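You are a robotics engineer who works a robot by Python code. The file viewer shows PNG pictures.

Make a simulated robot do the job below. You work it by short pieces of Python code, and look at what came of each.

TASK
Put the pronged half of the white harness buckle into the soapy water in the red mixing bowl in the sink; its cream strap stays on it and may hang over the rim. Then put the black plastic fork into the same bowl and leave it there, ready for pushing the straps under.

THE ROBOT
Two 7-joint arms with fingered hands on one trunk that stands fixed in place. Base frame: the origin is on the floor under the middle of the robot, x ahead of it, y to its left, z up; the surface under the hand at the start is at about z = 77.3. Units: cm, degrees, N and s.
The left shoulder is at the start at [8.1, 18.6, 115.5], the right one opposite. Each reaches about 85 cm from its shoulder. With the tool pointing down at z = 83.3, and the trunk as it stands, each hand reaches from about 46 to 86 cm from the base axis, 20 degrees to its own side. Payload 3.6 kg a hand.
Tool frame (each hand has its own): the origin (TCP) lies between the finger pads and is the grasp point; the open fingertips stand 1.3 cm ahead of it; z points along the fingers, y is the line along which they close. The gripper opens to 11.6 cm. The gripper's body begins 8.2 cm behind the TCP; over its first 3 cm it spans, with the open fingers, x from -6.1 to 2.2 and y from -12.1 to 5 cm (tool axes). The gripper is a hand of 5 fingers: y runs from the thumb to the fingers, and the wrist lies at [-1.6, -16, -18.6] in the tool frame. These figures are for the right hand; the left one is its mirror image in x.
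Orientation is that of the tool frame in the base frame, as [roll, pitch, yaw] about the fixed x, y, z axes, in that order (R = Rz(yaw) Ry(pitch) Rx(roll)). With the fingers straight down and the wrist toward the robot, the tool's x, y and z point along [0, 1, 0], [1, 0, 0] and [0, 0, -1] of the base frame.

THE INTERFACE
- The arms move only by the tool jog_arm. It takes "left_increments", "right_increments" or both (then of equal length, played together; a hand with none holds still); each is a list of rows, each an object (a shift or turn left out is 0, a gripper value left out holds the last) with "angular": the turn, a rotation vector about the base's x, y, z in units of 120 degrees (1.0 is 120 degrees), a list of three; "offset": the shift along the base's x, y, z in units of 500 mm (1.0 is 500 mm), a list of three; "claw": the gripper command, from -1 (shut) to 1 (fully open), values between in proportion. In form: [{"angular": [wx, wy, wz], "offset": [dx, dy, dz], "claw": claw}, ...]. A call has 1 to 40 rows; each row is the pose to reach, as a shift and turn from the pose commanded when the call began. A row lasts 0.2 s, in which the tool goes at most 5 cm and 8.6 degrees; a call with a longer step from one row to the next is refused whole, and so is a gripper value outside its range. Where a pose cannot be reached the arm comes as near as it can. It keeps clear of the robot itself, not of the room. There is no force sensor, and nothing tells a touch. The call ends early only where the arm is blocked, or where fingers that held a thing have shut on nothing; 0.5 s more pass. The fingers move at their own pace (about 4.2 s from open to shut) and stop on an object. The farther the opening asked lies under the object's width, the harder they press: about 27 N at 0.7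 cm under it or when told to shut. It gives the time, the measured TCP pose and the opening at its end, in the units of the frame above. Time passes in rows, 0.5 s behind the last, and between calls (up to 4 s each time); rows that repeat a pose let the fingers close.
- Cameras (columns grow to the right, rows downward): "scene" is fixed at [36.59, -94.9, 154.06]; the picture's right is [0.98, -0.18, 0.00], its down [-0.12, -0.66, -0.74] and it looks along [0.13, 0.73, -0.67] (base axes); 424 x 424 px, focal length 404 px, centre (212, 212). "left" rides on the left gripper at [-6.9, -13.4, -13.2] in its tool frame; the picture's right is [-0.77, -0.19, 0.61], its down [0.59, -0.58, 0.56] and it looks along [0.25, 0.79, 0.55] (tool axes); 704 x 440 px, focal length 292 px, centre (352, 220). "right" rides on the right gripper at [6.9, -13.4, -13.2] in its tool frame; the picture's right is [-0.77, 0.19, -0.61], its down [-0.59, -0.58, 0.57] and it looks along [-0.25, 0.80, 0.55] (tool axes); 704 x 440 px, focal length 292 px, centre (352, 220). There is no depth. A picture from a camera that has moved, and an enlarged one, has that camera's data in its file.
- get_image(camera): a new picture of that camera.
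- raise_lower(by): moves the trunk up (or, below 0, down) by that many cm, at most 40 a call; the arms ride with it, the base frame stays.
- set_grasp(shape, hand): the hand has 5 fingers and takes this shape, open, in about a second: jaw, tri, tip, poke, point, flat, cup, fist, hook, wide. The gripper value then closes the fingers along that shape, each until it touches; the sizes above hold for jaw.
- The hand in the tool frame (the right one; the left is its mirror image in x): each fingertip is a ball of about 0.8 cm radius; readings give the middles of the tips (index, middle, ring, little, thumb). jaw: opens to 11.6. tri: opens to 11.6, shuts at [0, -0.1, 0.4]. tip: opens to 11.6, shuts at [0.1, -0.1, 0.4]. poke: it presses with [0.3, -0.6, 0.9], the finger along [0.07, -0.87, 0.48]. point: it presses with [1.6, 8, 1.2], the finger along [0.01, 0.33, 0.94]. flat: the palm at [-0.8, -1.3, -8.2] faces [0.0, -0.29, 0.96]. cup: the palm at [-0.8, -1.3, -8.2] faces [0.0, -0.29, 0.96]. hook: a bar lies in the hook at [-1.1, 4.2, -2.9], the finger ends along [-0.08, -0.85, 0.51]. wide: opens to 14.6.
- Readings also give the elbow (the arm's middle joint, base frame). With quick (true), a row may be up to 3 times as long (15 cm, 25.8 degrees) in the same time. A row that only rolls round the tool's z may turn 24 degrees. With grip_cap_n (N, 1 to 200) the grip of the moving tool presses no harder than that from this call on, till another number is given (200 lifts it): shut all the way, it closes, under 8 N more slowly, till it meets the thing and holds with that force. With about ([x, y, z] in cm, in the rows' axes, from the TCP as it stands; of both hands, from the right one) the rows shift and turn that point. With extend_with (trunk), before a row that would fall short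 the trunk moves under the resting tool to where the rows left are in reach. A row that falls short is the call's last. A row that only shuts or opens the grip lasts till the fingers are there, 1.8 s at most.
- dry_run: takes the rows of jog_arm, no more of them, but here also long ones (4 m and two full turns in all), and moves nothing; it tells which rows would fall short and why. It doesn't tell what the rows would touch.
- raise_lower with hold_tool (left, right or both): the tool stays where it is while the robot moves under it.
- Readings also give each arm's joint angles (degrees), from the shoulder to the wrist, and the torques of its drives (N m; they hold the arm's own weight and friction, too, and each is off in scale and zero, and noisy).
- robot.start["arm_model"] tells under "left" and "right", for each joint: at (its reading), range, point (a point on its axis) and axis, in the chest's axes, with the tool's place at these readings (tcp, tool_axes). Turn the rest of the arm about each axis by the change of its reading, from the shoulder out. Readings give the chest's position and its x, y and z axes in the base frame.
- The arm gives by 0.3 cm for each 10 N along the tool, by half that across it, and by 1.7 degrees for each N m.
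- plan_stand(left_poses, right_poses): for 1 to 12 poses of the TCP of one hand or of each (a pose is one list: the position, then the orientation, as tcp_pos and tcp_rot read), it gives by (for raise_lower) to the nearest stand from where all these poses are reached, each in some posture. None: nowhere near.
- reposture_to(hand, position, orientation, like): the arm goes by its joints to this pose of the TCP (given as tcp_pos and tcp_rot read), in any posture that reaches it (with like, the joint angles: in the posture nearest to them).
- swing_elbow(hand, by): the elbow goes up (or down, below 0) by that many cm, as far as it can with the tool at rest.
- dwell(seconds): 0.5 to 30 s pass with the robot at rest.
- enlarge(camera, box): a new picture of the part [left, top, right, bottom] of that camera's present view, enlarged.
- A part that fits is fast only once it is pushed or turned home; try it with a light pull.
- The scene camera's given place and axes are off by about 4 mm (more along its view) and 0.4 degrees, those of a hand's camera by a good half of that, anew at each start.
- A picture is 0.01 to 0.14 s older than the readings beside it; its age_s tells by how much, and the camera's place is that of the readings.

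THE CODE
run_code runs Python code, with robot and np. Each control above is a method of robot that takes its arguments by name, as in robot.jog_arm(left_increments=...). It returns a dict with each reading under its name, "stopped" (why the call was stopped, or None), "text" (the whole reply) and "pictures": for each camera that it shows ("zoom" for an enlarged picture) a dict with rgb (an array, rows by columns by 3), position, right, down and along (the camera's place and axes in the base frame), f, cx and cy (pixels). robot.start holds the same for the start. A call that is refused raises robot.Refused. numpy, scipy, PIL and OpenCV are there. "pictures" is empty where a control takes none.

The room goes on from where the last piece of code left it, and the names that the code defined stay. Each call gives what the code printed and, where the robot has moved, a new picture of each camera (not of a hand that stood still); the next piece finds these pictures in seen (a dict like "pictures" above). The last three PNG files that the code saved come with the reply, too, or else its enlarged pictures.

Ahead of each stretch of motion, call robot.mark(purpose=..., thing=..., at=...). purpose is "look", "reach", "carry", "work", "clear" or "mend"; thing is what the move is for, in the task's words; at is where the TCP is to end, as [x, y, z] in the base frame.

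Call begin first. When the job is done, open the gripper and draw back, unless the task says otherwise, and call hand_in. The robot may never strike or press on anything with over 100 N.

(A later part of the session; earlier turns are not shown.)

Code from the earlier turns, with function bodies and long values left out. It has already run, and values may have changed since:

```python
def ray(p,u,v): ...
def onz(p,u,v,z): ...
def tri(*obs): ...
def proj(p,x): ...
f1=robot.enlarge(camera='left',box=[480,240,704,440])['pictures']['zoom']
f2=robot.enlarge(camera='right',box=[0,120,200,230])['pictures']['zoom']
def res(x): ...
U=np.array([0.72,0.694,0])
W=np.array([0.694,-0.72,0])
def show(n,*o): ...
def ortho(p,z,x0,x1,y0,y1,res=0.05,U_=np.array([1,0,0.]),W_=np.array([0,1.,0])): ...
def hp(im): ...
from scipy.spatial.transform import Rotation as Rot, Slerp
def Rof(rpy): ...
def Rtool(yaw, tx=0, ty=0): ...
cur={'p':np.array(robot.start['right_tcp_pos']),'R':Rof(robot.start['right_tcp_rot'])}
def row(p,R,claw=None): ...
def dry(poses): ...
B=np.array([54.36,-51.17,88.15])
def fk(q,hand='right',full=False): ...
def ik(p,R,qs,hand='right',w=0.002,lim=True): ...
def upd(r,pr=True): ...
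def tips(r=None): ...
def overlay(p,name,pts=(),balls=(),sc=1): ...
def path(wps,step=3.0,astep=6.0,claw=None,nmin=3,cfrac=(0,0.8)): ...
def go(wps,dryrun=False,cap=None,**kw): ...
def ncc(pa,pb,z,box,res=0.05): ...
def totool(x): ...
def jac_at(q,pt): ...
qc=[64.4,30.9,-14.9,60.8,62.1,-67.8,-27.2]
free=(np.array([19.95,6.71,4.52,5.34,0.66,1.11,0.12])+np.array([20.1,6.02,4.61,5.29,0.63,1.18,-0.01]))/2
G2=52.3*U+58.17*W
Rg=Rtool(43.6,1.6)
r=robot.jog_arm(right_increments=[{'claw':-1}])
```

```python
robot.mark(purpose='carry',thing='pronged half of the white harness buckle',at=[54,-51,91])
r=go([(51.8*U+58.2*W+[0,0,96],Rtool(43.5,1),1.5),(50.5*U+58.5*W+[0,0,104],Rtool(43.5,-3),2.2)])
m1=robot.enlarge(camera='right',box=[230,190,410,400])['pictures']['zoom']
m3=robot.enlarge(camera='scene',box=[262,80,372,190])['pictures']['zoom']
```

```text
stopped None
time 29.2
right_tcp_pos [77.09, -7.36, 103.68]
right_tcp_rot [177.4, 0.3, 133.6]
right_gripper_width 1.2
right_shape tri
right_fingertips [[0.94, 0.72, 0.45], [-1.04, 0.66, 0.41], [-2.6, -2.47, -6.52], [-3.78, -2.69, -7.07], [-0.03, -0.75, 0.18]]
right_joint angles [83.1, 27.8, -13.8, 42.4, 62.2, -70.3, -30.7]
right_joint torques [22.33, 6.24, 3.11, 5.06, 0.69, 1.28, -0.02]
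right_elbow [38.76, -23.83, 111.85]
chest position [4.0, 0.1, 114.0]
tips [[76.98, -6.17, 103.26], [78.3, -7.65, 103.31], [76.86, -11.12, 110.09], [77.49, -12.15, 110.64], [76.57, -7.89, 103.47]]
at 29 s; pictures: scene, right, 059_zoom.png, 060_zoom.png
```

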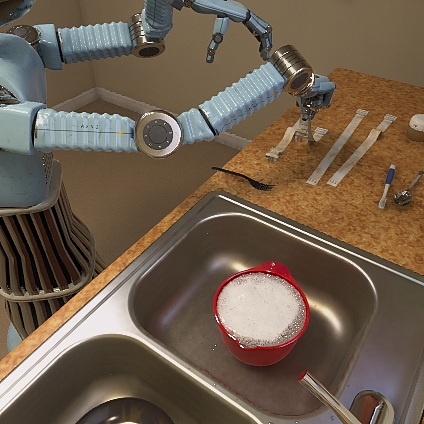

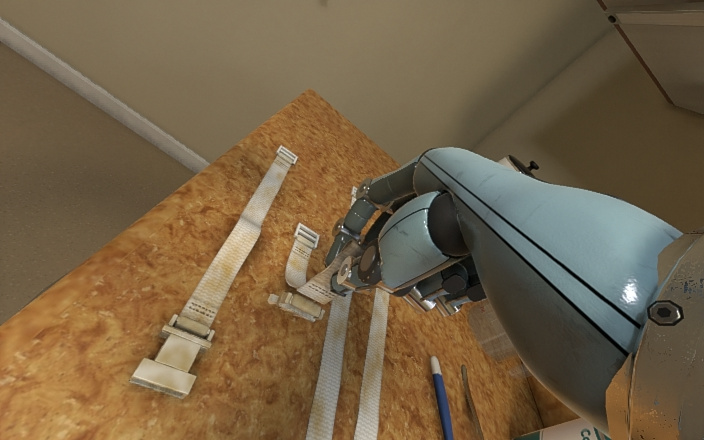

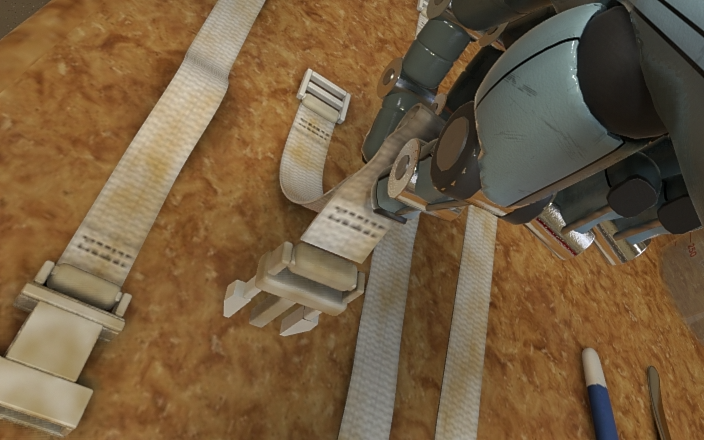

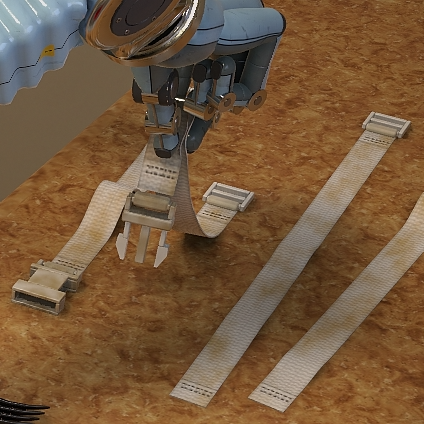

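```python
wps=[(49.5*U+59*W+[0,0,115],Rtool(43,-10),2.4),(44*U+61.5*W+[0,0,120.5],Rtool(38,-12),2.2),([70,-30,120.5],Rtool(24,-10),2.8),([66.5,-49,118],Rtool(10,-6),2.2)]
ps=go(wps,dryrun=True)
```

```text
27 rows, max step 3.0
every row is in reach
right fingertips at the last pose, as now bent (base frame): [[66.9, -47.9, 117.7], [67.3, -49.7, 117.7], [63.7, -52.0, 124.2], [63.6, -53.3, 124.8], [65.7, -49.0, 117.8]]
at 34 s; pictures: scene
```

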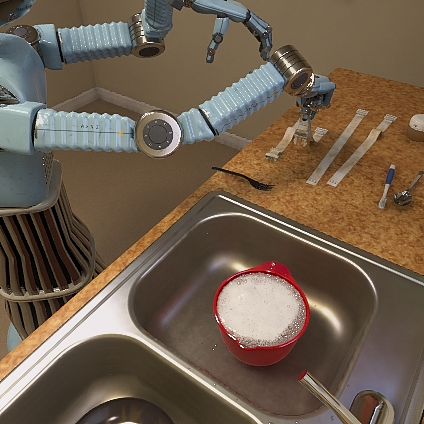

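```python
r=go(wps)
m1=robot.enlarge(camera='right',box=[150,200,450,440])['pictures']['zoom']
m3=robot.enlarge(camera='scene',box=[200,130,424,370])['pictures']['zoom']
```

```text
stopped None
time 40.8
right_tcp_pos [66.48, -48.86, 118.13]
right_tcp_rot [173.9, -0.5, 100.2]
right_gripper_width 1.19
right_shape tri
right_fingertips [[0.94, 0.72, 0.45], [-1.04, 0.66, 0.41], [-2.6, -2.47, -6.52], [-3.78, -2.69, -7.07], [-0.03, -0.75, 0.18]]
right_joint angles [77.3, 67.0, 0.9, 46.5, 63.9, -84.0, -26.1]
right_joint torques [16.77, 8.24, 2.73, 4.63, 0.64, 1.44, 0.03]
right_elbow [28.56, -41.91, 117.87]
chest position [3.99, -0.08, 114.08]
tips [[67.06, -47.8, 117.77], [67.35, -49.76, 117.78], [63.85, -52.03, 124.33], [63.79, -53.24, 124.84], [65.77, -49.02, 117.87]]
at 41 s; pictures: scene, right, 065_zoom.png, 066_zoom.png
```

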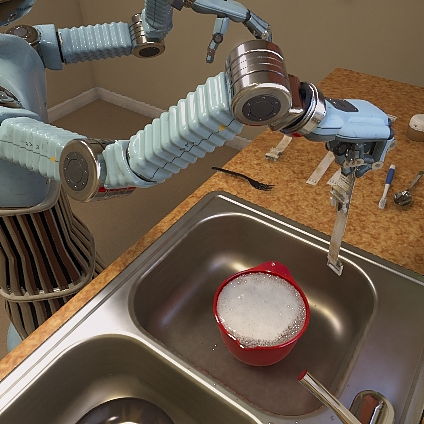

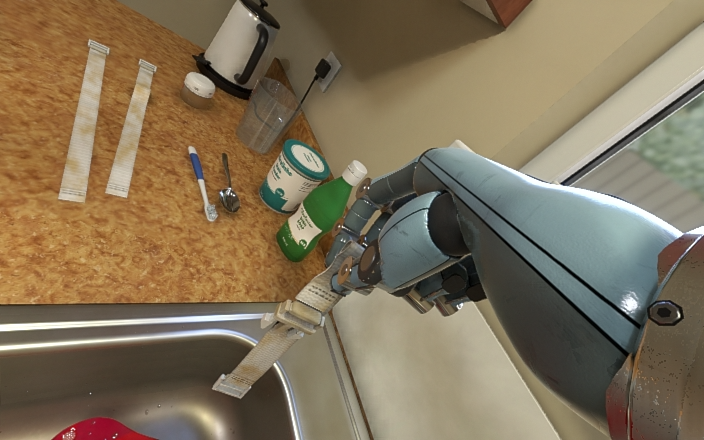

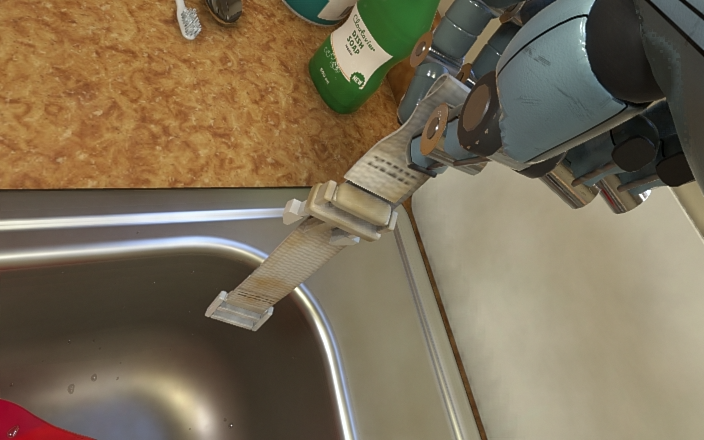

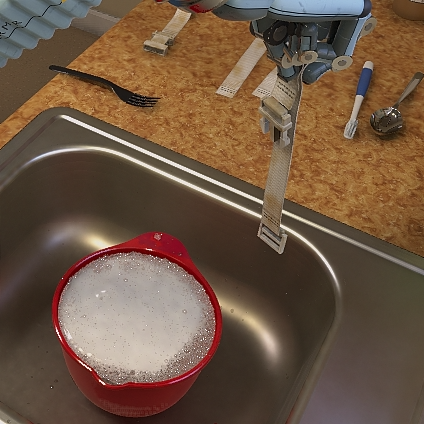

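```python
x=show('tail end',(m1,230,323),(m3,270,245));print(x-cur['p'])
x=show('prong tip',(m1,286,221),(m3,264,132));print(x-cur['p'])
x=show('roller',(m1,362,200),(m3,278,104));print(x-cur['p'])
for i in range(2):
    a=robot.enlarge(camera='scene',box=[290,160,410,290])['pictures']['zoom']
```

```text
tail end                     [ 69.32 -49.71  94.16] [0.3, 0.3] u 15.41 w 83.90
[  2.84  -0.85 -23.97]
prong tip                    [ 66.51 -47.15 108.67] [0.22, 0.22] u 15.17 w 80.11
[ 0.03  1.71 -9.46]
roller                       [ 66.13 -48.61 113.27] [0.08, 0.08] u 13.88 w 80.89
[-0.35  0.25 -4.86]
at 45 s; pictures: 068_zoom.png, 069_zoom.png
```

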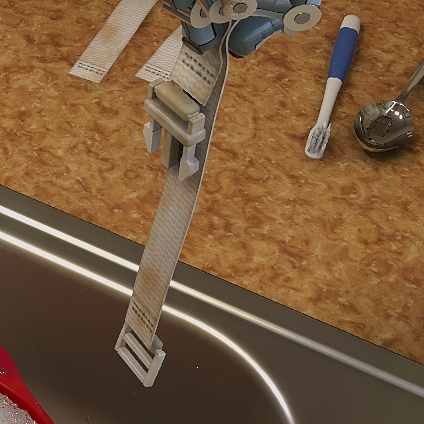

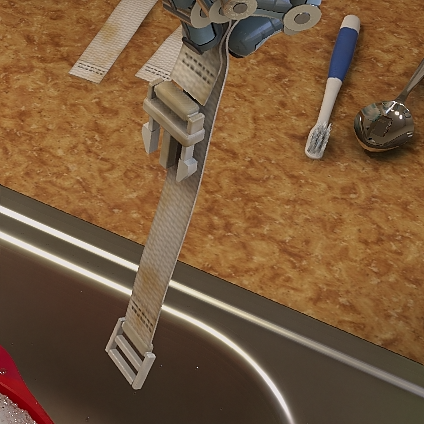

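```python
robot.mark(purpose='carry',thing='pronged half of the white harness buckle',at=[55.8,-51,90.8])
wps=[([66,-49.2,104],Rtool(10,-3),2.4),([63,-49.8,100.2],Rtool(10,-2),1.6),([58,-50.7,98.3],Rtool(10,0),1.5),([55.8,-51,90.8],Rtool(10,0),1.2)]
ps=go(wps,dryrun=True)
r=go(wps)
m1=robot.enlarge(camera='right',box=[130,140,490,440])['pictures']['zoom']
m3=robot.enlarge(camera='scene',box=[200,230,360,390])['pictures']['zoom']
```

```text
23 rows, max step 2.56
every row is in reach
right fingertips at the last pose, as now bent (base frame): [[56.2, -50.0, 90.3], [56.6, -51.9, 90.3], [53.7, -54.0, 97.2], [53.7, -55.2, 97.8], [55.0, -51.1, 90.5]]
stopped None
time 50.3
right_tcp_pos [55.72, -50.99, 90.78]
right_tcp_rot [179.8, 0.3, 99.8]
right_gripper_width 1.19
right_shape tri
right_fingertips [[0.94, 0.72, 0.45], [-1.04, 0.66, 0.41], [-2.6, -2.47, -6.52], [-3.78, -2.69, -7.07], [-0.03, -0.75, 0.18]]
right_joint angles [19.0, 58.6, 22.7, 81.1, 70.2, -70.0, -24.6]
right_joint torques [10.89, 14.8, 5.83, 4.28, 0.49, 1.27, 0.12]
right_elbow [15.03, -45.78, 99.23]
chest position [3.99, -0.08, 114.08]
tips [[56.27, -49.94, 90.33], [56.55, -51.9, 90.38], [53.7, -53.94, 97.3], [53.68, -55.14, 97.86], [54.99, -51.15, 90.6]]
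at 51 s; pictures: scene, right, 072_zoom.png, 073_zoom.png
```

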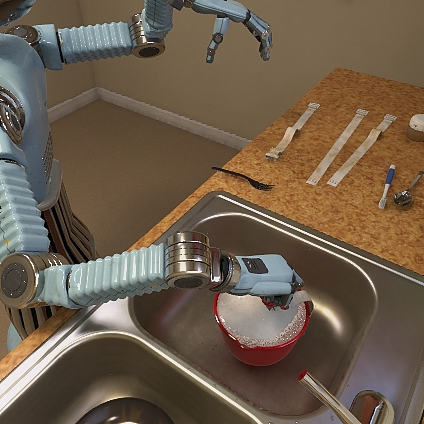

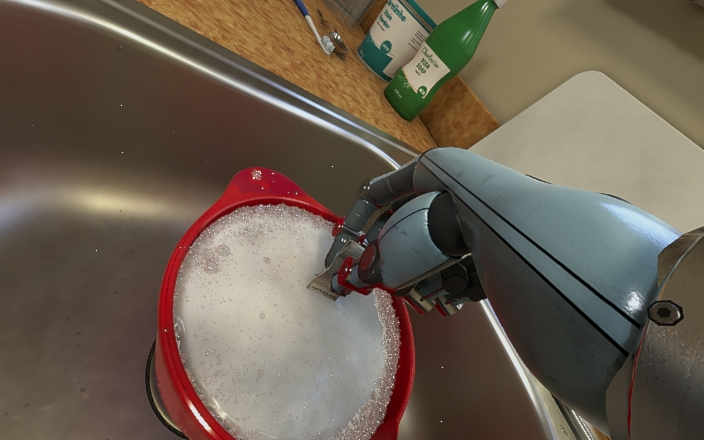

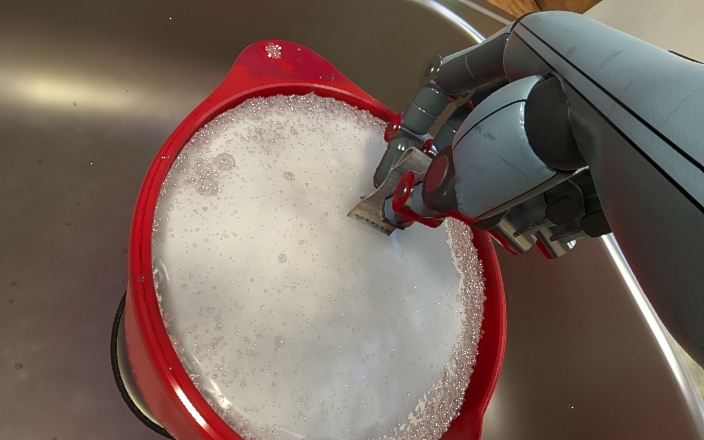

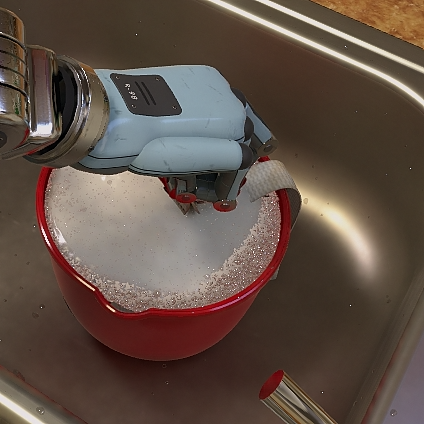

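```python
PRB=seen['right']
robot.mark(purpose='clear',thing='pronged half of the white harness buckle',at=[55,-48,100])
r=robot.jog_arm(right_increments=[{'claw':-0.25}]);cur['claw']=-0.25;upd(r);print(tips().round(2))
m0=robot.enlarge(camera='right',box=[130,140,490,440])['pictures']['zoom']
r=go([([55.6,-50.6,95],Rtool(12,0),1.5),([55,-48,100],Rtool(17,0),2)])
m1=robot.enlarge(camera='right',box=[130,140,490,440])['pictures']['zoom']
m3=robot.enlarge(camera='scene',box=[200,230,360,390])['pictures']['zoom']
```

```text
stopped None
time 51.9
right_tcp_pos [55.82, -51.15, 90.8]
right_tcp_rot [179.8, 0.3, 99.8]
right_gripper_width 4.33
right_shape tri
right_fingertips [[0.95, 2.92, 0.49], [-0.87, 2.87, 0.38], [-2.53, -2.67, -5.1], [-3.76, -2.89, -6.07], [-0.04, -3.03, 0.43]]
right_joint angles [19.0, 58.7, 22.7, 81.1, 70.2, -70.0, -24.6]
right_joint torques [10.29, 14.63, 5.57, 4.68, 0.56, 1.27, 0.11]
right_elbow [15.03, -45.78, 99.23]
chest position [3.98, -0.08, 114.08]
[[ 58.54 -49.72  90.32]
 [ 58.8  -51.52  90.43]
 [ 53.6  -54.07  95.9 ]
 [ 53.59 -55.32  96.88]
 [ 52.84 -51.71  90.36]]
stopped None
time 54.4
right_tcp_pos [54.99, -47.7, 100.0]
right_tcp_rot [-179.9, 0.0, 107.0]
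right_gripper_width 4.31
right_shape tri
right_fingertips [[0.95, 2.92, 0.49], [-0.87, 2.87, 0.38], [-2.53, -2.67, -5.1], [-3.63, -2.87, -6.05], [-0.04, -3.03, 0.43]]
right_joint angles [25.0, 65.9, 23.4, 84.4, 77.6, -80.6, -22.3]
right_joint torques [10.6, 14.57, 5.85, 3.67, 0.61, 1.24, 0.07]
right_elbow [16.47, -47.29, 103.64]
chest position [3.98, -0.08, 114.08]
tips [[57.5, -45.94, 99.5], [57.99, -47.69, 99.61], [53.18, -50.9, 105.1], [53.32, -52.01, 106.05], [52.1, -48.62, 99.58]]
at 54 s; pictures: scene, right, 076_zoom.png, 078_zoom.png, 079_zoom.png
```

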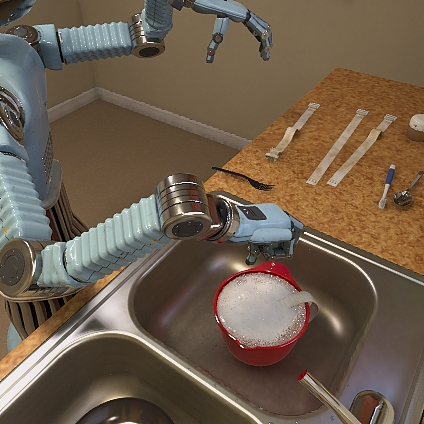

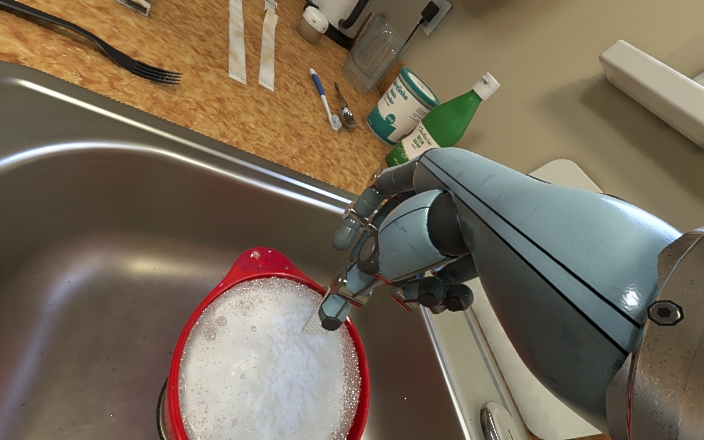

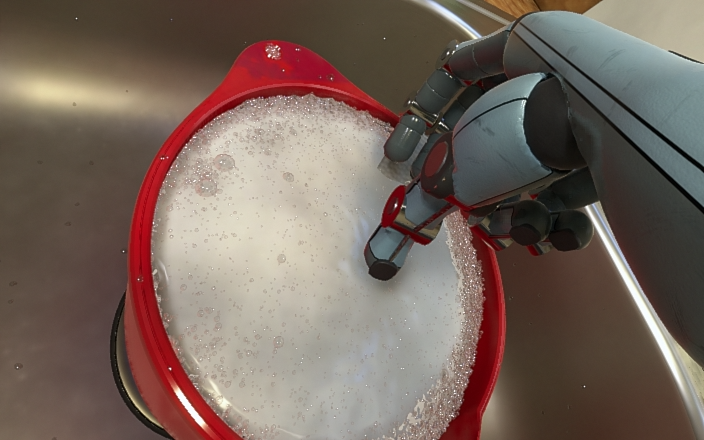

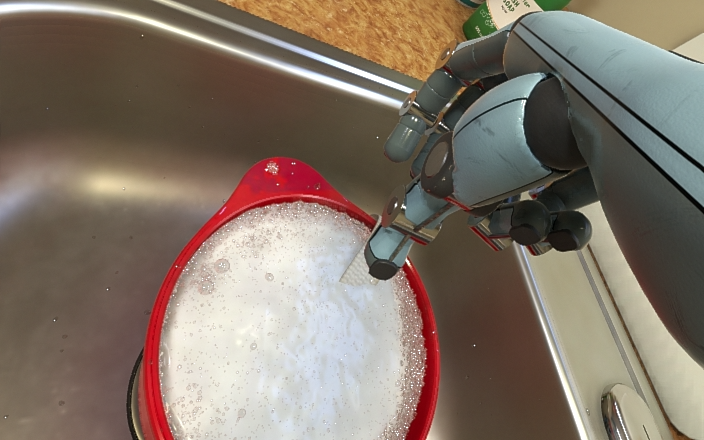

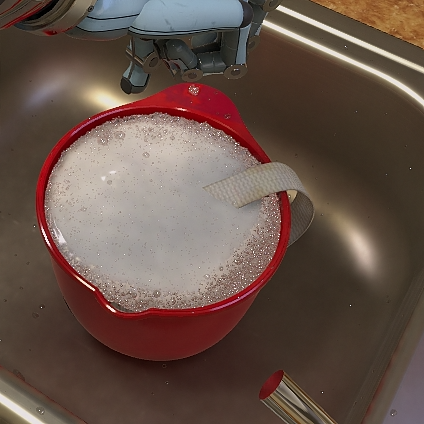

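```python
PR4=seen['right']
f4=robot.enlarge(camera='right',box=[0,0,190,110])['pictures']['zoom']
f5=robot.enlarge(camera='left',box=[560,290,660,440])['pictures']['zoom']
f6=robot.enlarge(camera='scene',box=[205,145,280,205])['pictures']['zoom']
def sil(p,w,z=91.5,u0=28.5,u1=36.5):
    o=ortho(p,z,u0,u1,w-0.05,w+0.05,0.02,U,W).astype(float).mean(0)
    dark=(o[:,0]-o[:,2]<22)&(o.sum(1)>0)
    idx=np.where(dark)[0]
    if len(idx)<5:return None
    return u0+idx[0]*0.02,u0+idx[-1]*0.02
for w in np.arange(44.5,56,1.0):
    out=[];L=[]
    for p in (f5,f2,f4):
        s=sil(p,w)
        if s is None: out.append(None);continue
        cu,cz=p['position']@U,p['position'][2]
        mid=(s[0]+s[1])/2;d=np.array([mid-cu,91.5-cz]);d/=np.linalg.norm(d)
        L.append((np.array([mid,91.5]),d));out.append((round(mid,2),round((s[1]-s[0])*abs(d[1]),2)))
    sol=[]
    for j in range(1,len(L)):
        t=np.linalg.solve(np.c_[L[0][1],-L[j][1]],L[j][0]-L[0][0]);sol.append((L[0][0]+t[0]*L[0][1]).round(2).tolist())
    print(w,[tuple(map(float,o)) if o else None for o in out],sol)
show('end',(f1,485,410),(f2,12,201));show('tine',(f1,479,17),(f2,638,217));show('head',(f1,469,97),(f2,527,218))
```

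```text
44.5 [(32.22, 1.35), (31.94, 1.03), None] [[32.26, 91.13]]
45.5 [(32.26, 1.27), (32.16, 0.87), None] [[32.28, 91.37]]
46.5 [(32.28, 1.23), (32.26, 0.93), None] [[32.28, 91.47]]
47.5 [(32.32, 1.19), (32.4, 0.93), (32.53, 1.93)] [[32.31, 91.61], [32.3, 91.64]]
48.5 [(32.35, 1.09), (32.58, 0.84), (34.6, 1.86)] [[32.31, 91.8], [32.18, 92.92]]
49.5 [(32.38, 1.03), (32.72, 0.78), (33.64, 0.6)] [[32.33, 91.94], [32.28, 92.32]]
50.5 [(32.41, 0.93), (32.89, 0.7), (33.94, 0.55)] [[32.34, 92.12], [32.29, 92.49]]
51.5 [(32.44, 0.87), (33.04, 0.66), (34.06, 0.53)] [[32.35, 92.27], [32.31, 92.54]]
52.5 [(32.47, 0.85), (33.04, 0.66), (33.96, 0.53)] [[32.38, 92.24], [32.35, 92.46]]
53.5 [(32.48, 0.87), (32.91, 0.67), (33.54, 0.6)] [[32.41, 92.06], [32.4, 92.19]]
54.5 [(32.45, 1.61), (32.46, 1.29), (32.75, 1.08)] [[32.45, 91.51], [32.43, 91.7]]
55.5 [(32.92, 3.33), (32.24, 1.81), (32.4, 1.33)] [[33.04, 90.58], [32.97, 91.15]]
end                          [52.54 -8.29 91.04] [0.08, 0.08] u 32.08 w 42.43
tine                         [ 66.17 -20.25  92.34] [0.01, 0.01] u 33.59 w 60.50
head                         [ 63.54 -17.21  91.12] [0.1, 0.1] u 33.81 w 56.49
at 54 s; pictures: 081_zoom.png, 082_zoom.png, 083_zoom.png
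```

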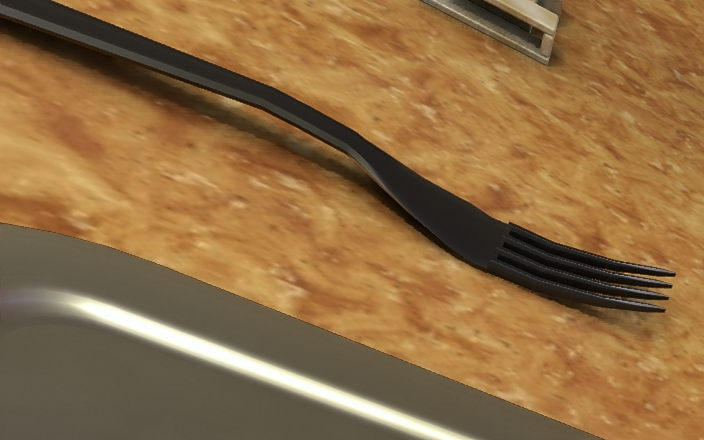

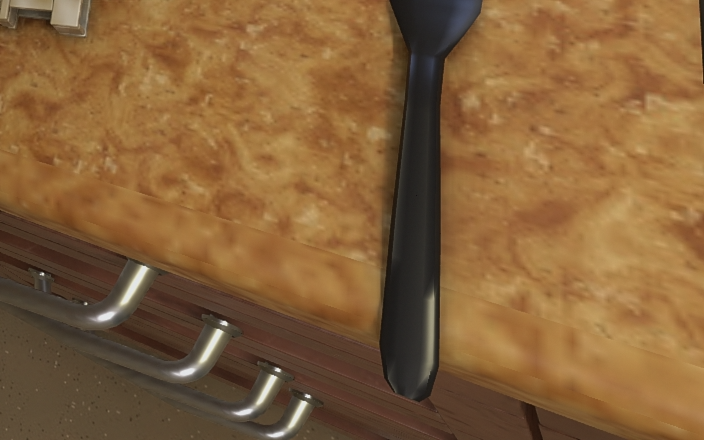

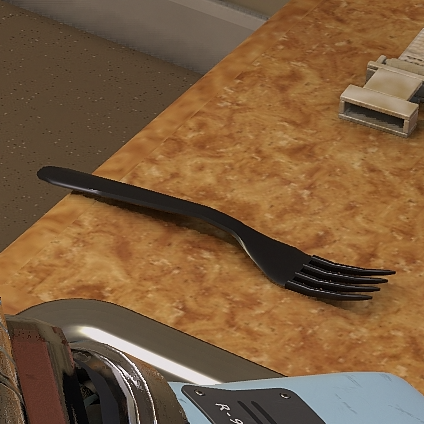

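```python
GF=32.33*U+50.3*W;print(GF)
def sim(wps,q=None,p=None,R=None):
    q=cur['q'].copy() if q is None else q;p=cur['p'] if p is None else p;R=cur['R'] if R is None else R
    for w in wps:
        sl=Slerp([0,1],Rot.concatenate([R,w[1]]))
        for s in np.linspace(0,1,8)[1:]:
            q,e=ik(p+(np.array(w[0])-p)*s,sl(s),q)
        p,R=np.array(w[0],float),w[1];pts=fk(q,full=True)[2]
        print(p.round(1),q.round(0),round(e,2),'elbow',pts[3].round(1),'w %.1f'%(pts[3]@W),'wrist',pts[5].round(0))
    return q
q=sim([(GF+[0,0,101],Rtool(45)),(GF+[0,0,92.5],Rtool(45)),(GF+[0,0,101],Rtool(45))])
for yaw in (45,70,90,20):
    d=np.array([np.cos(np.radians(yaw-90)),np.sin(np.radians(yaw-90)),0])
    print(yaw);sim([(B-3*d+[0,0,12],Rtool(yaw,0,45)),(B-3*d+[0,0,2.2],Rtool(yaw,0,45))],q.copy(),GF+[0,0,101],Rtool(45))
```

```text
[ 58.1858  -13.77898   0.     ]
[ 58.2 -13.8 101. ] [ 50.  47.  -7. 104.  70. -84.  -5.] 0.0 elbow [ 28.9 -38.2 101.5] w 47.5 wrist [ 48. -26. 120.]
[ 58.2 -13.8  92.5] [ 41.  44. -10. 104.  66. -75. -10.] 0.0 elbow [ 25.6 -38.   97.1] w 45.1 wrist [ 48. -26. 111.]
[ 58.2 -13.8 101. ] [ 50.  47.  -7. 104.  71. -83.  -5.] 0.0 elbow [ 28.8 -38.2 101.5] w 47.5 wrist [ 48. -26. 120.]
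45
[ 52.2 -49.  100.2] [  72.   72.  -76.   11.  161. -111.  -57.] 5.73 elbow [ 27.6 -43.3 114.1] w 50.3 wrist [ 46. -66. 113.]
[ 52.2 -49.   90.4] [  63.   68.  -74.   11.  163. -104.  -65.] 6.47 elbow [ 27.3 -43.  109.5] w 49.9 wrist [ 45. -65. 105.]
70
[ 51.5 -50.1 100.2] [  81.   74.  -95.   23.  163. -114.  -73.] 11.08 elbow [ 27.7 -43.2 116.6] w 50.3 wrist [ 49. -62. 115.]
[ 51.5 -50.1  90.4] [  71.   66.  -94.   13.  163. -114.  -82.] 11.24 elbow [ 29.3 -41.6 111.1] w 50.3 wrist [ 49. -62. 107.]
90
[ 51.4 -51.2 100.2] [  93.   72. -121.   31.  163. -114.  -92.] 14.47 elbow [ 29.1 -41.6 119.7] w 50.2 wrist [ 53. -58. 116.]
[ 51.4 -51.2  90.4] [  81.   64. -116.   21.  163. -114.  -99.] 13.94 elbow [ 30.8 -40.4 113.6] w 50.4 wrist [ 53. -58. 108.]
20
[ 53.3 -48.4 100.2] [  54.   67.   15.   23.   92. -103.  -34.] 0.0 elbow [ 24.9 -44.9 110.5] w 49.6 wrist [ 43. -67. 112.]
[ 53.3 -48.4  90.4] [  54.   60.   34.   11.   69. -100.  -49.] 0.65 elbow [ 25.9 -43.8 108.3] w 49.5 wrist [ 43. -67. 103.]
at 54 s; pictures: none, as the robot has not moved
```

```python
for yaw in (10,0,-15,-30,-45):
    d=np.array([np.cos(np.radians(yaw-90)),np.sin(np.radians(yaw-90)),0])
    print(yaw);sim([(B-3*d+[0,0,12],Rtool(yaw,0,42)),(B-3*d+[0,0,2.2],Rtool(yaw,0,42))],q.copy(),GF+[0,0,101],Rtool(45))
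wps=[([55.5,-36,102],Rtool(28),3),(GF+[0,0,100.5]-1.5*U,Rtool(44),2.5),(GF+[0,0,97],Rtool(44.8),1.5)]
ps=go(wps,dryrun=True)
```

```text
10
[ 53.8 -48.2 100.2] [ 34.  63.  27.  53.  93. -92. -15.] 0.0 elbow [ 19.8 -46.1 104.3] w 47.0 wrist [ 40. -64. 113.]
[ 53.8 -48.2  90.4] [ 31.  57.  27.  47.  92. -87. -27.] 0.0 elbow [ 19.5 -44.7 100.6] w 45.7 wrist [ 40. -64. 103.]
0
[ 54.4 -48.2 100.2] [ 26.  60.  33.  68.  89. -85.  -2.] 0.0 elbow [ 17.2 -46.  101.2] w 45.0 wrist [ 38. -62. 113.]
[ 54.4 -48.2  90.4] [ 23.  52.  32.  63.  87. -79. -13.] 0.0 elbow [ 16.4 -44.   97.2] w 43.0 wrist [ 38. -62. 103.]
-15
[ 55.1 -48.3 100.2] [ 20.  54.  38.  85.  76. -77.  17.] 0.0 elbow [ 14.8 -44.9  97.8] w 42.6 wrist [ 36. -57. 113.]
[ 55.1 -48.3  90.4] [ 16.  46.  36.  81.  75. -70.   6.] 0.0 elbow [ 13.3 -42.3  93.7] w 39.7 wrist [ 36. -57. 103.]
-30
[ 55.9 -48.6 100.2] [ 18.  48.  38.  98.  58. -75.  35.] 0.0 elbow [ 14.2 -43.2  95.2] w 41.0 wrist [ 35. -52. 113.]
[ 55.9 -48.6  90.4] [ 13.  39.  36.  94.  57. -64.  26.] 0.0 elbow [ 11.9 -40.1  91. ] w 37.1 wrist [ 35. -52. 103.]
-45
[ 56.5 -49.  100.2] [ 20.  42.  37. 107.  38. -78.  51.] 0.0 elbow [ 15.6 -40.8  92.9] w 40.2 wrist [ 35. -47. 113.]
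[ 56.5 -49.   90.4] [ 13.  33.  35. 103.  35. -65.  45.] 0.0 elbow [ 12.3 -37.4  88.9] w 35.5 wrist [ 35. -47. 103.]
19 rows, max step 2.93
every row is in reach
right fingertips at the last pose, as now bent (base frame): [[59.5, -11.3, 96.4], [60.8, -12.5, 96.5], [57.9, -17.6, 102.0], [58.6, -18.6, 102.9], [55.9, -16.1, 96.4]]
at 54 s; pictures: scene
```

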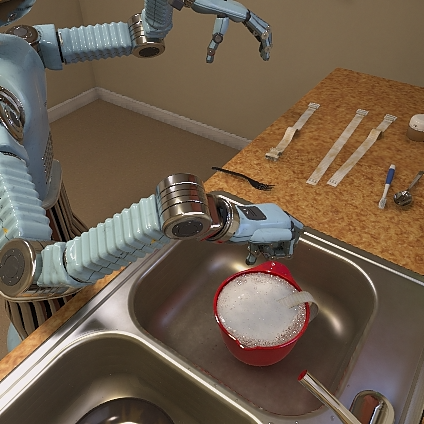

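```python
robot.mark(purpose='reach',thing='black plastic fork',at=[float(GF[0]),float(GF[1]),92.7])
r=go(wps)
PR5=r['pictures']['right']
m1=robot.enlarge(camera='right',box=[130,200,490,440])['pictures']['zoom']
m2=robot.enlarge(camera='left',box=[480,240,704,440])['pictures']['zoom']
```

```text
stopped None
time 58.6
right_tcp_pos [58.05, -13.95, 96.91]
right_tcp_rot [180.0, -0.4, 134.7]
right_gripper_width 4.31
right_shape tri
right_fingertips [[0.95, 2.92, 0.49], [-0.87, 2.87, 0.38], [-2.53, -2.67, -5.1], [-3.63, -2.87, -6.05], [-0.04, -3.03, 0.43]]
right_joint angles [45.6, 48.0, -9.7, 105.2, 69.7, -78.0, -6.0]
right_joint torques [15.83, 6.56, 6.01, 2.88, 0.11, 1.41, 0.05]
right_elbow [27.0, -39.01, 99.92]
chest position [3.99, -0.06, 114.08]
tips [[59.45, -11.22, 96.43], [60.7, -12.55, 96.52], [57.96, -17.65, 101.99], [58.59, -18.58, 102.93], [55.92, -16.11, 96.48]]
Traceback (most recent call last):
  File "code30", line 4, in <module>
    PR5=r['pictures']['right']
        ~~~~~~~~~~~~~^^^^^^^^^
KeyError: 'right'
at 59 s; pictures: scene, right
```

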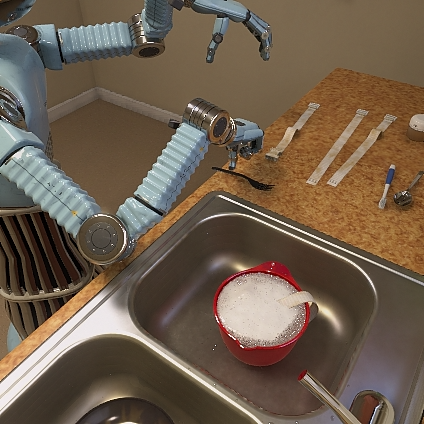

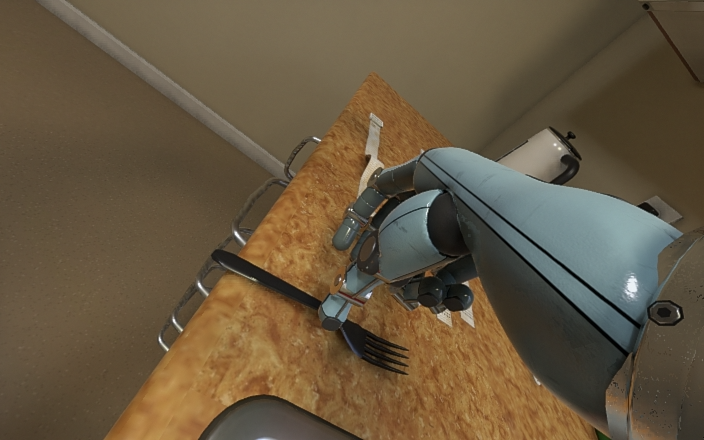

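```python
PR5=seen['right']
m1=robot.enlarge(camera='right',box=[190,220,430,390])['pictures']['zoom']
m2=robot.enlarge(camera='left',box=[480,240,704,440])['pictures']['zoom']
m3=robot.enlarge(camera='scene',box=[50,180,170,300])['pictures']['zoom']
for w in np.arange(46.5,52,1.0):
    out=[];L=[]
    for p in (f5,f2,m1):
        s=sil(p,w,z=92,u0=30.5,u1=34)
        if s is None: out.append(None);continue
        cu,cz=p['position']@U,p['position'][2]
        mid=(s[0]+s[1])/2;d=np.array([mid-cu,92-cz]);d/=np.linalg.norm(d)
        L.append((np.array([mid,92]),d));out.append((round(mid,2),round((s[1]-s[0])*abs(d[1]),2)))
    sol=[]
    for j in range(1,len(L)):
        t=np.linalg.solve(np.c_[L[0][1],-L[j][1]],L[j][0]-L[0][0]);sol.append((L[0][0]+t[0]*L[0][1]).round(2).tolist())
    print(w,sol)
for z in (90.8,91,91.2,91.4):print(z,ncc(f1,PR5,z,(27,30.5,47,55)),ncc(f1,PR5,z,(35,41,46,49.5)))
```

```text
46.5 [[32.29, 91.47], [32.26, 91.76]]
47.5 [[32.32, 91.59], [32.28, 91.92]]
48.5 [[32.31, 91.8], [32.28, 92.08]]
49.5 [[32.34, 91.95], [32.3, 92.22]]
50.5 [[32.34, 92.13], [32.31, 92.39]]
51.5 [[32.36, 92.28], [32.3, 92.73]]
90.8 (0.32, 0.98, np.float64(-0.25), np.float64(-0.1)) (0.37, 0.99, np.float64(-0.3), np.float64(-0.05))
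91 (0.6, 0.99, np.float64(-0.15), np.float64(-0.1)) (0.73, 0.99, np.float64(-0.2), np.float64(-0.05))
91.2 (0.85, 0.98, np.float64(-0.05), np.float64(-0.1)) (0.94, 0.99, np.float64(0.0), np.float64(-0.05))
91.4 (0.92, 0.97, np.float64(0.05), np.float64(-0.05)) (0.77, 0.98, np.float64(0.15), np.float64(-0.05))
at 59 s; pictures: 088_zoom.png, 089_zoom.png, 090_zoom.png
```

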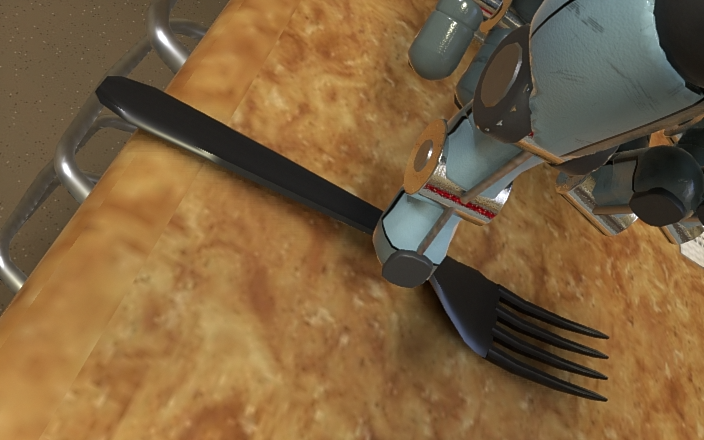

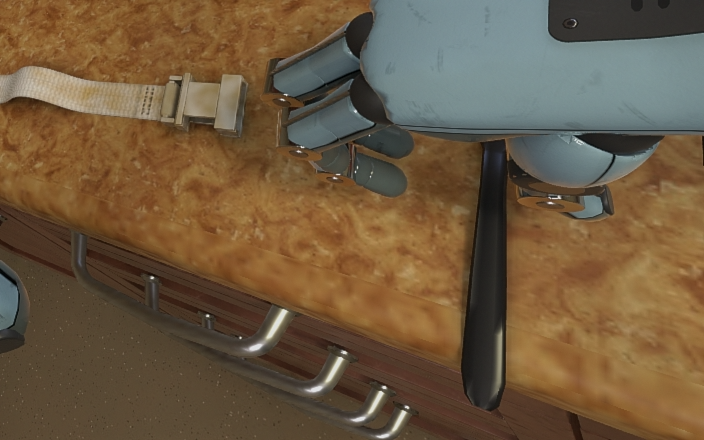

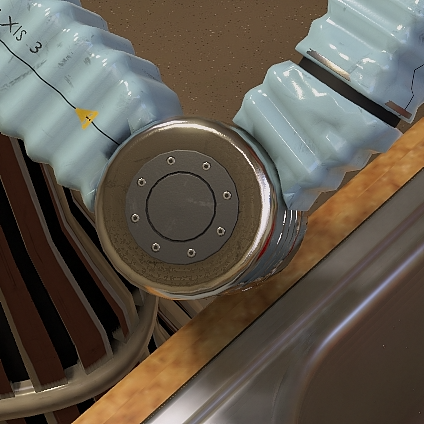

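```python
r=robot.swing_elbow(hand='right',by=4);upd(r)
GF=32.32*U+50.4*W
r=go([(GF+[0,0,92.72],Rtool(44.8))],step=1.2,claw=-0.5,cap=10)
r=robot.jog_arm(right_increments=[{'claw':-1}]);cur['claw']=-1;upd(r);print(tips().round(2))
m1=robot.enlarge(camera='right',box=[210,190,450,360])['pictures']['zoom']
m2=robot.enlarge(camera='left',box=[520,270,680,440])['pictures']['zoom']
m3=robot.enlarge(camera='scene',box=[205,135,285,205])['pictures']['zoom']
```

```text
stopped None
time 59.6
right_tcp_pos [58.07, -13.94, 96.91]
right_tcp_rot [-180.0, 0.0, 135.0]
right_gripper_width 4.31
right_shape tri
right_fingertips [[0.95, 2.92, 0.49], [-0.87, 2.87, 0.38], [-2.53, -2.67, -5.1], [-3.63, -2.87, -6.05], [-0.04, -3.03, 0.43]]
right_joint angles [48.6, 58.0, -20.4, 105.3, 76.2, -67.2, -3.1]
right_joint torques [14.98, 7.26, 6.93, 2.28, 0.14, 1.47, -0.1]
right_elbow [26.5, -41.95, 104.19]
chest position [3.92, 0.07, 114.08]
stopped None
time 61.3
right_tcp_pos [58.23, -13.77, 92.71]
right_tcp_rot [-180.0, 0.0, 135.0]
right_gripper_width 2.69
right_shape tri
right_fingertips [[0.87, 2.22, 0.53], [-0.88, 2.28, 0.54], [-2.46, -2.57, -5.06], [-3.65, -2.89, -5.98], [0.09, -2.31, 0.4]]
right_joint angles [44.5, 56.0, -22.0, 104.5, 73.2, -63.2, -5.3]
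right_joint torques [15.49, 7.35, 6.83, 2.51, 0.09, 1.4, 0.08]
right_elbow [25.32, -41.86, 102.05]
chest position [3.92, 0.08, 114.08]
tips [[59.18, -11.59, 92.18], [60.46, -12.78, 92.17], [58.15, -17.33, 97.77], [58.77, -18.39, 98.69], [56.53, -15.34, 92.31]]
stopped None
time 63.2
right_tcp_pos [58.24, -13.77, 92.73]
right_tcp_rot [179.9, 0.0, 135.0]
right_gripper_width 0.51
right_shape tri
right_fingertips [[0.93, 0.51, 0.27], [-0.99, 0.35, 0.33], [-2.46, -2.68, -5.84], [-3.63, -2.84, -6.6], [0.02, -0.96, 0.17]]
right_joint angles [44.5, 56.0, -22.0, 104.5, 73.2, -63.2, -5.3]
right_joint torques [14.79, 7.24, 7.2, 2.83, 0.13, 1.32, 0.02]
right_elbow [25.32, -41.86, 102.05]
chest position [3.93, 0.08, 114.08]
[[ 57.94 -12.75  92.46]
 [ 59.19 -14.22  92.4 ]
 [ 58.08 -17.41  98.57]
 [ 58.79 -18.35  99.33]
 [ 57.55 -14.43  92.56]]
at 63 s; pictures: scene, right, 094_zoom.png, 095_zoom.png, 096_zoom.png
```

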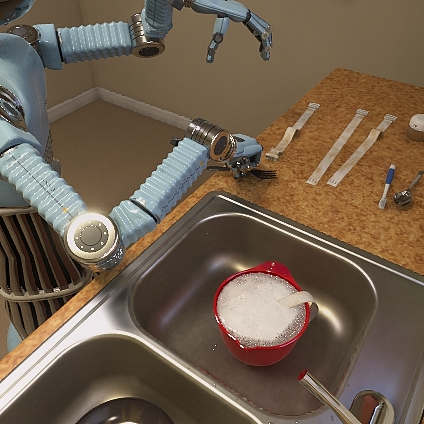

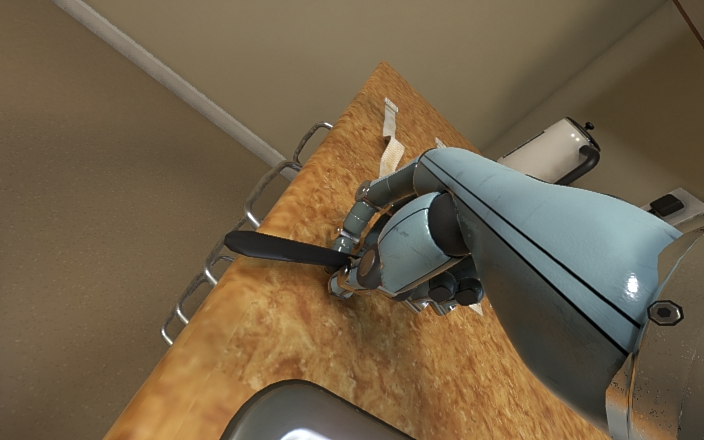

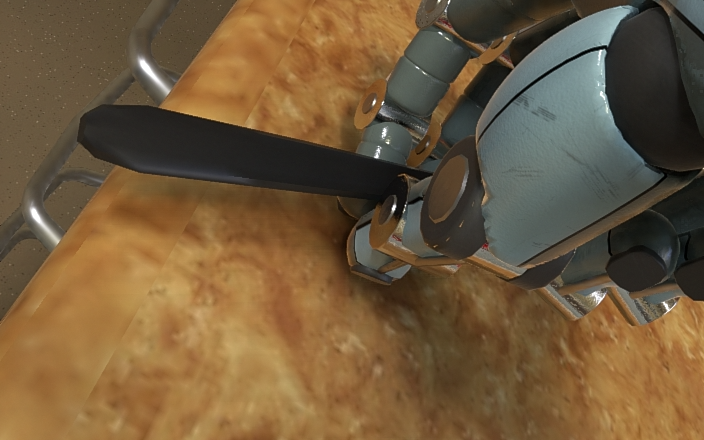

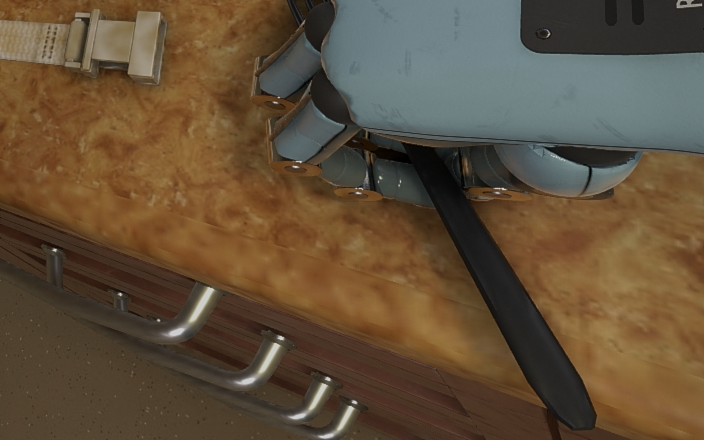

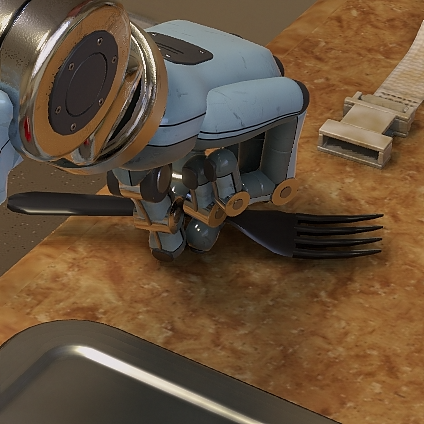

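```python
x=show('handle end',(m1,80,128),(m2,584,429),(m3,7,201));print(totool(x))
x=show('handle end 2',(m1,80,128),(m2,584,429));print(totool(x))
n1=robot.enlarge(camera='right',box=[305,215,405,305])['pictures']['zoom']
n2=robot.enlarge(camera='left',box=[520,230,660,360])['pictures']['zoom']
n3=robot.enlarge(camera='scene',box=[222,150,280,192])['pictures']['zoom']
overlay(n1,'a.png',[],[],2);overlay(n2,'b.png',[],[],2);overlay(n3,'c.png',[],[],2)
```

```text
handle end                   [ 50.43 -11.07  92.95] [0.3, 0.21, 0.38] u 28.63 w 42.97
[ 7.43 -3.61 -0.23]
handle end 2                 [ 50.48 -11.08  93.43] [0.1, 0.1] u 28.66 w 43.01
[ 7.39 -3.58 -0.71]
at 63 s; pictures: a.png, b.png, c.png
```

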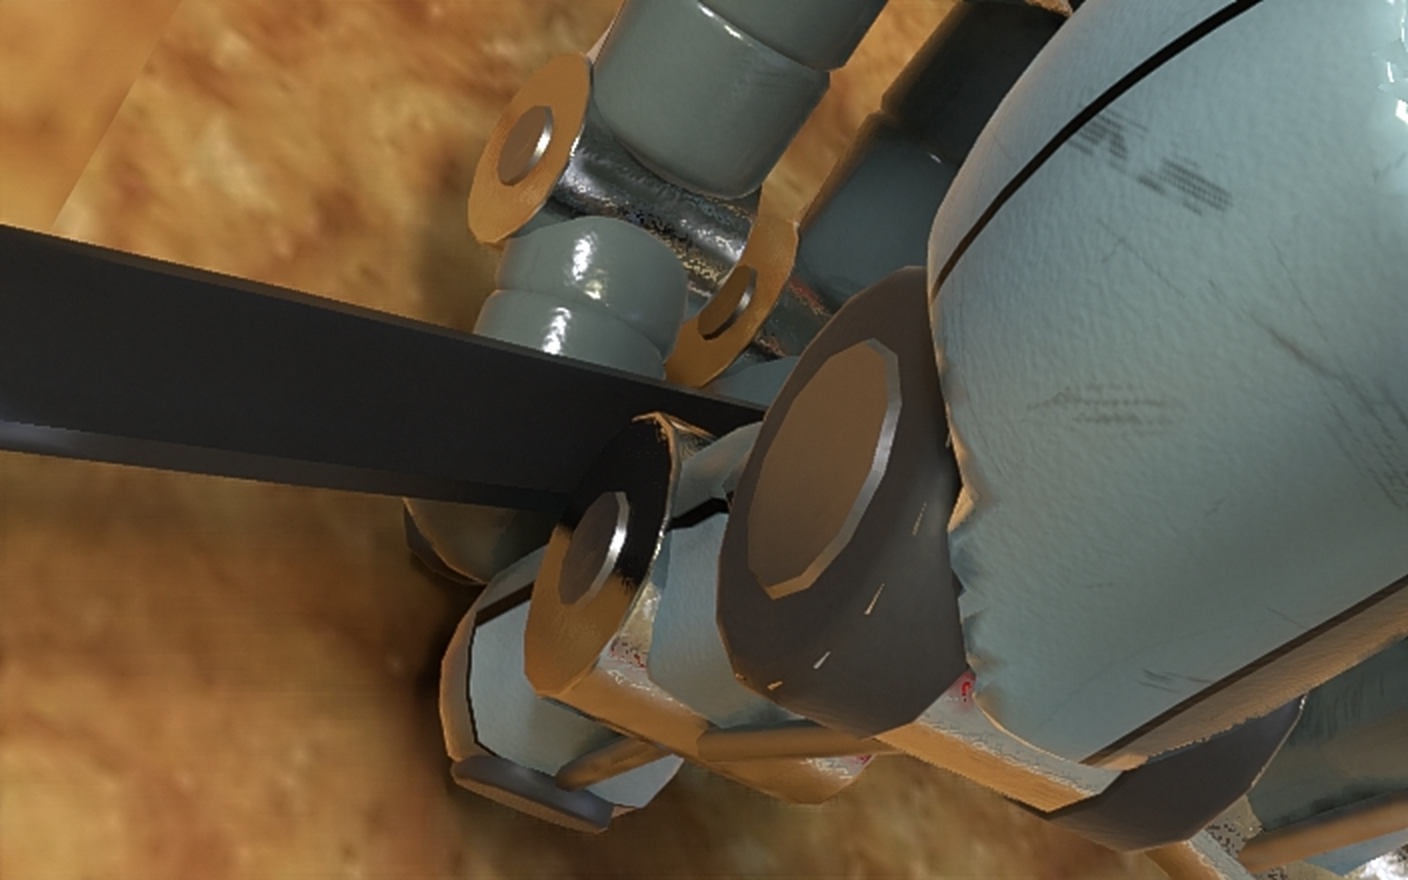

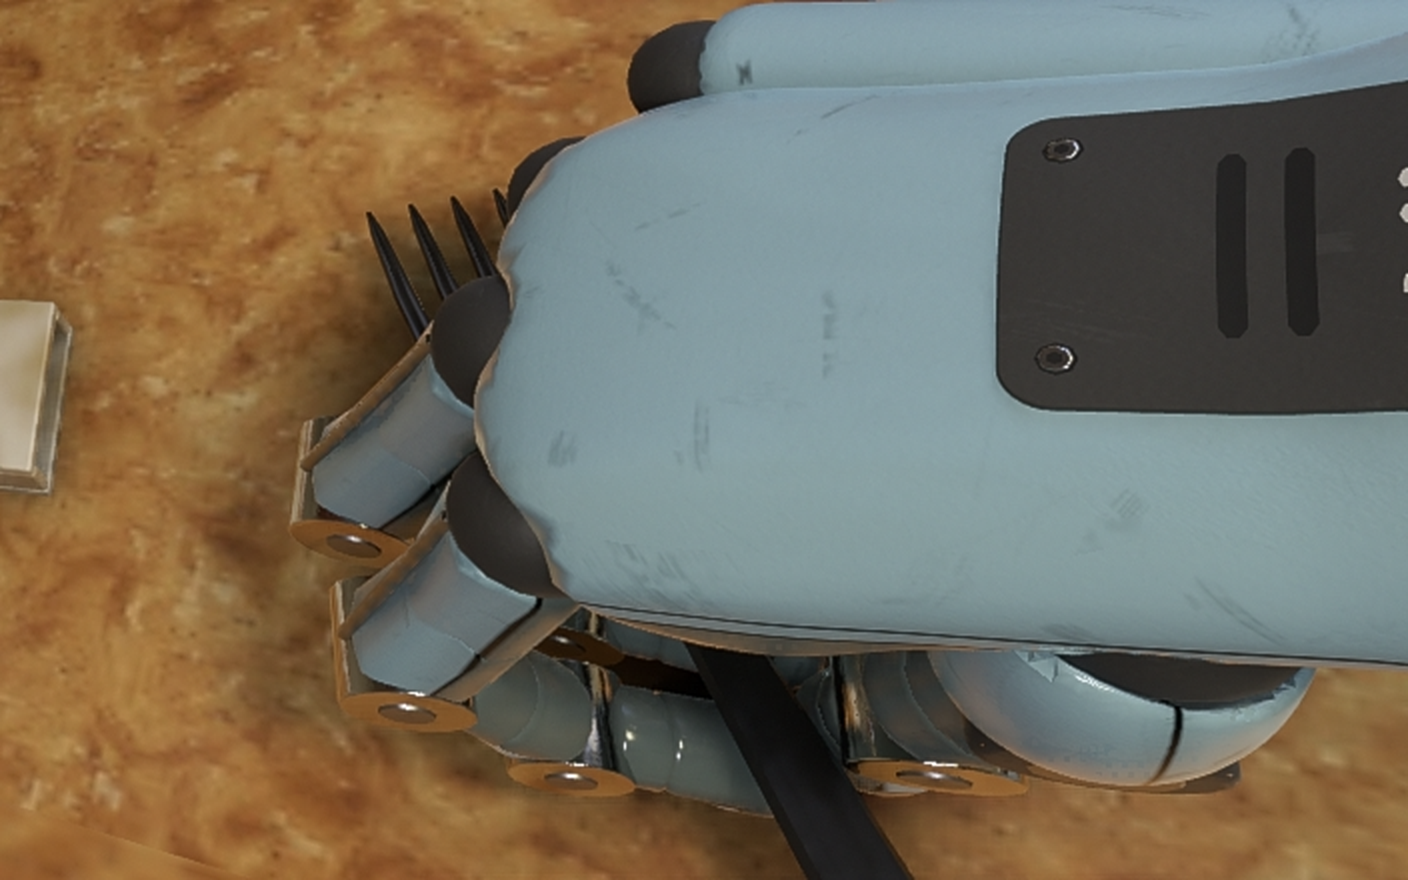

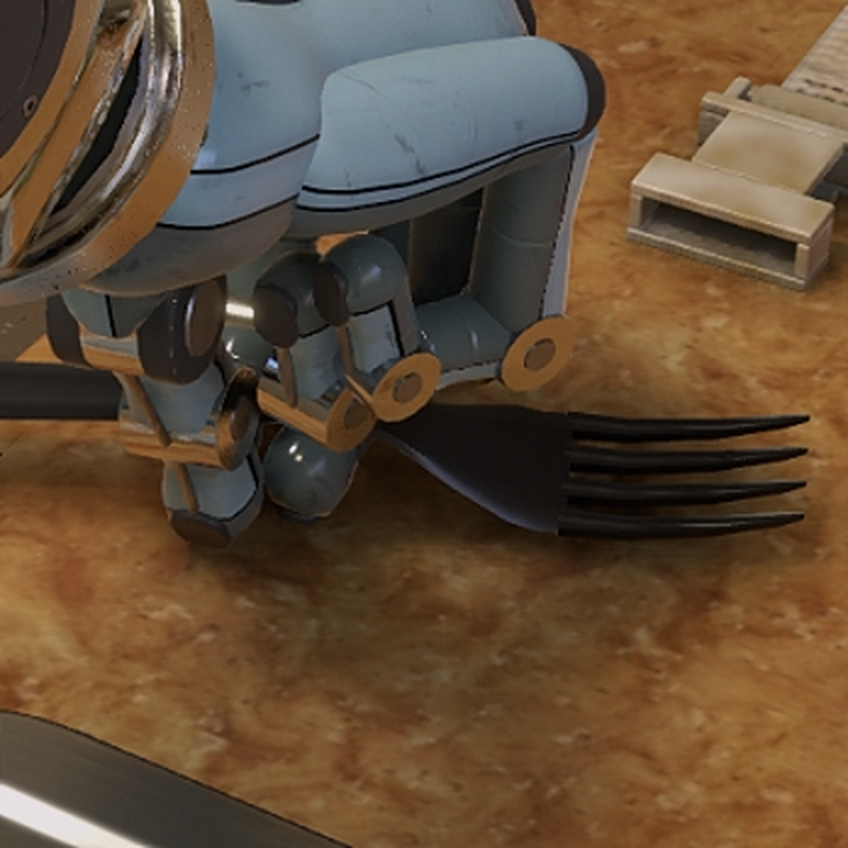

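```python
# local correction of the scene camera from the socket half's corner (known from both hand cameras)
ref=np.array([70.4,-8.85,92.3]);print(proj(n3,ref)*2,'seen at (815,240)')
du,dv=proj(n3,ref)-np.array([815,240])/2
for nm,a,b in (('tine1',(369,212),(808,418)),('tine2',(411,205),(806,451)),('tine3',(453,197),(805,484)),('tine4',(496,189),(803,516))):
    x=show(nm,(n2,a[0]/2,a[1]/2),(n3,b[0]/2+du,b[1]/2+dv));print(totool(x))
```

```text
[835.26127389 210.62188788] seen at (815,240)
tine1                        [ 68.55 -14.47  92.56] [0.06, 0.06] u 39.31 w 57.99
[-7.79  6.79  0.18]
tine2                        [ 68.35 -15.12  92.34] [0.07, 0.07] u 38.72 w 58.32
[-8.1   6.19  0.4 ]
tine3                        [ 68.17 -15.78  92.14] [0.08, 0.08] u 38.13 w 58.67
[-8.44  5.6   0.6 ]
tine4                        [ 67.96 -16.44  91.96] [0.1, 0.1] u 37.52 w 59.00
[-8.76  4.98  0.78]
at 63 s; pictures: none, as the robot has not moved
```

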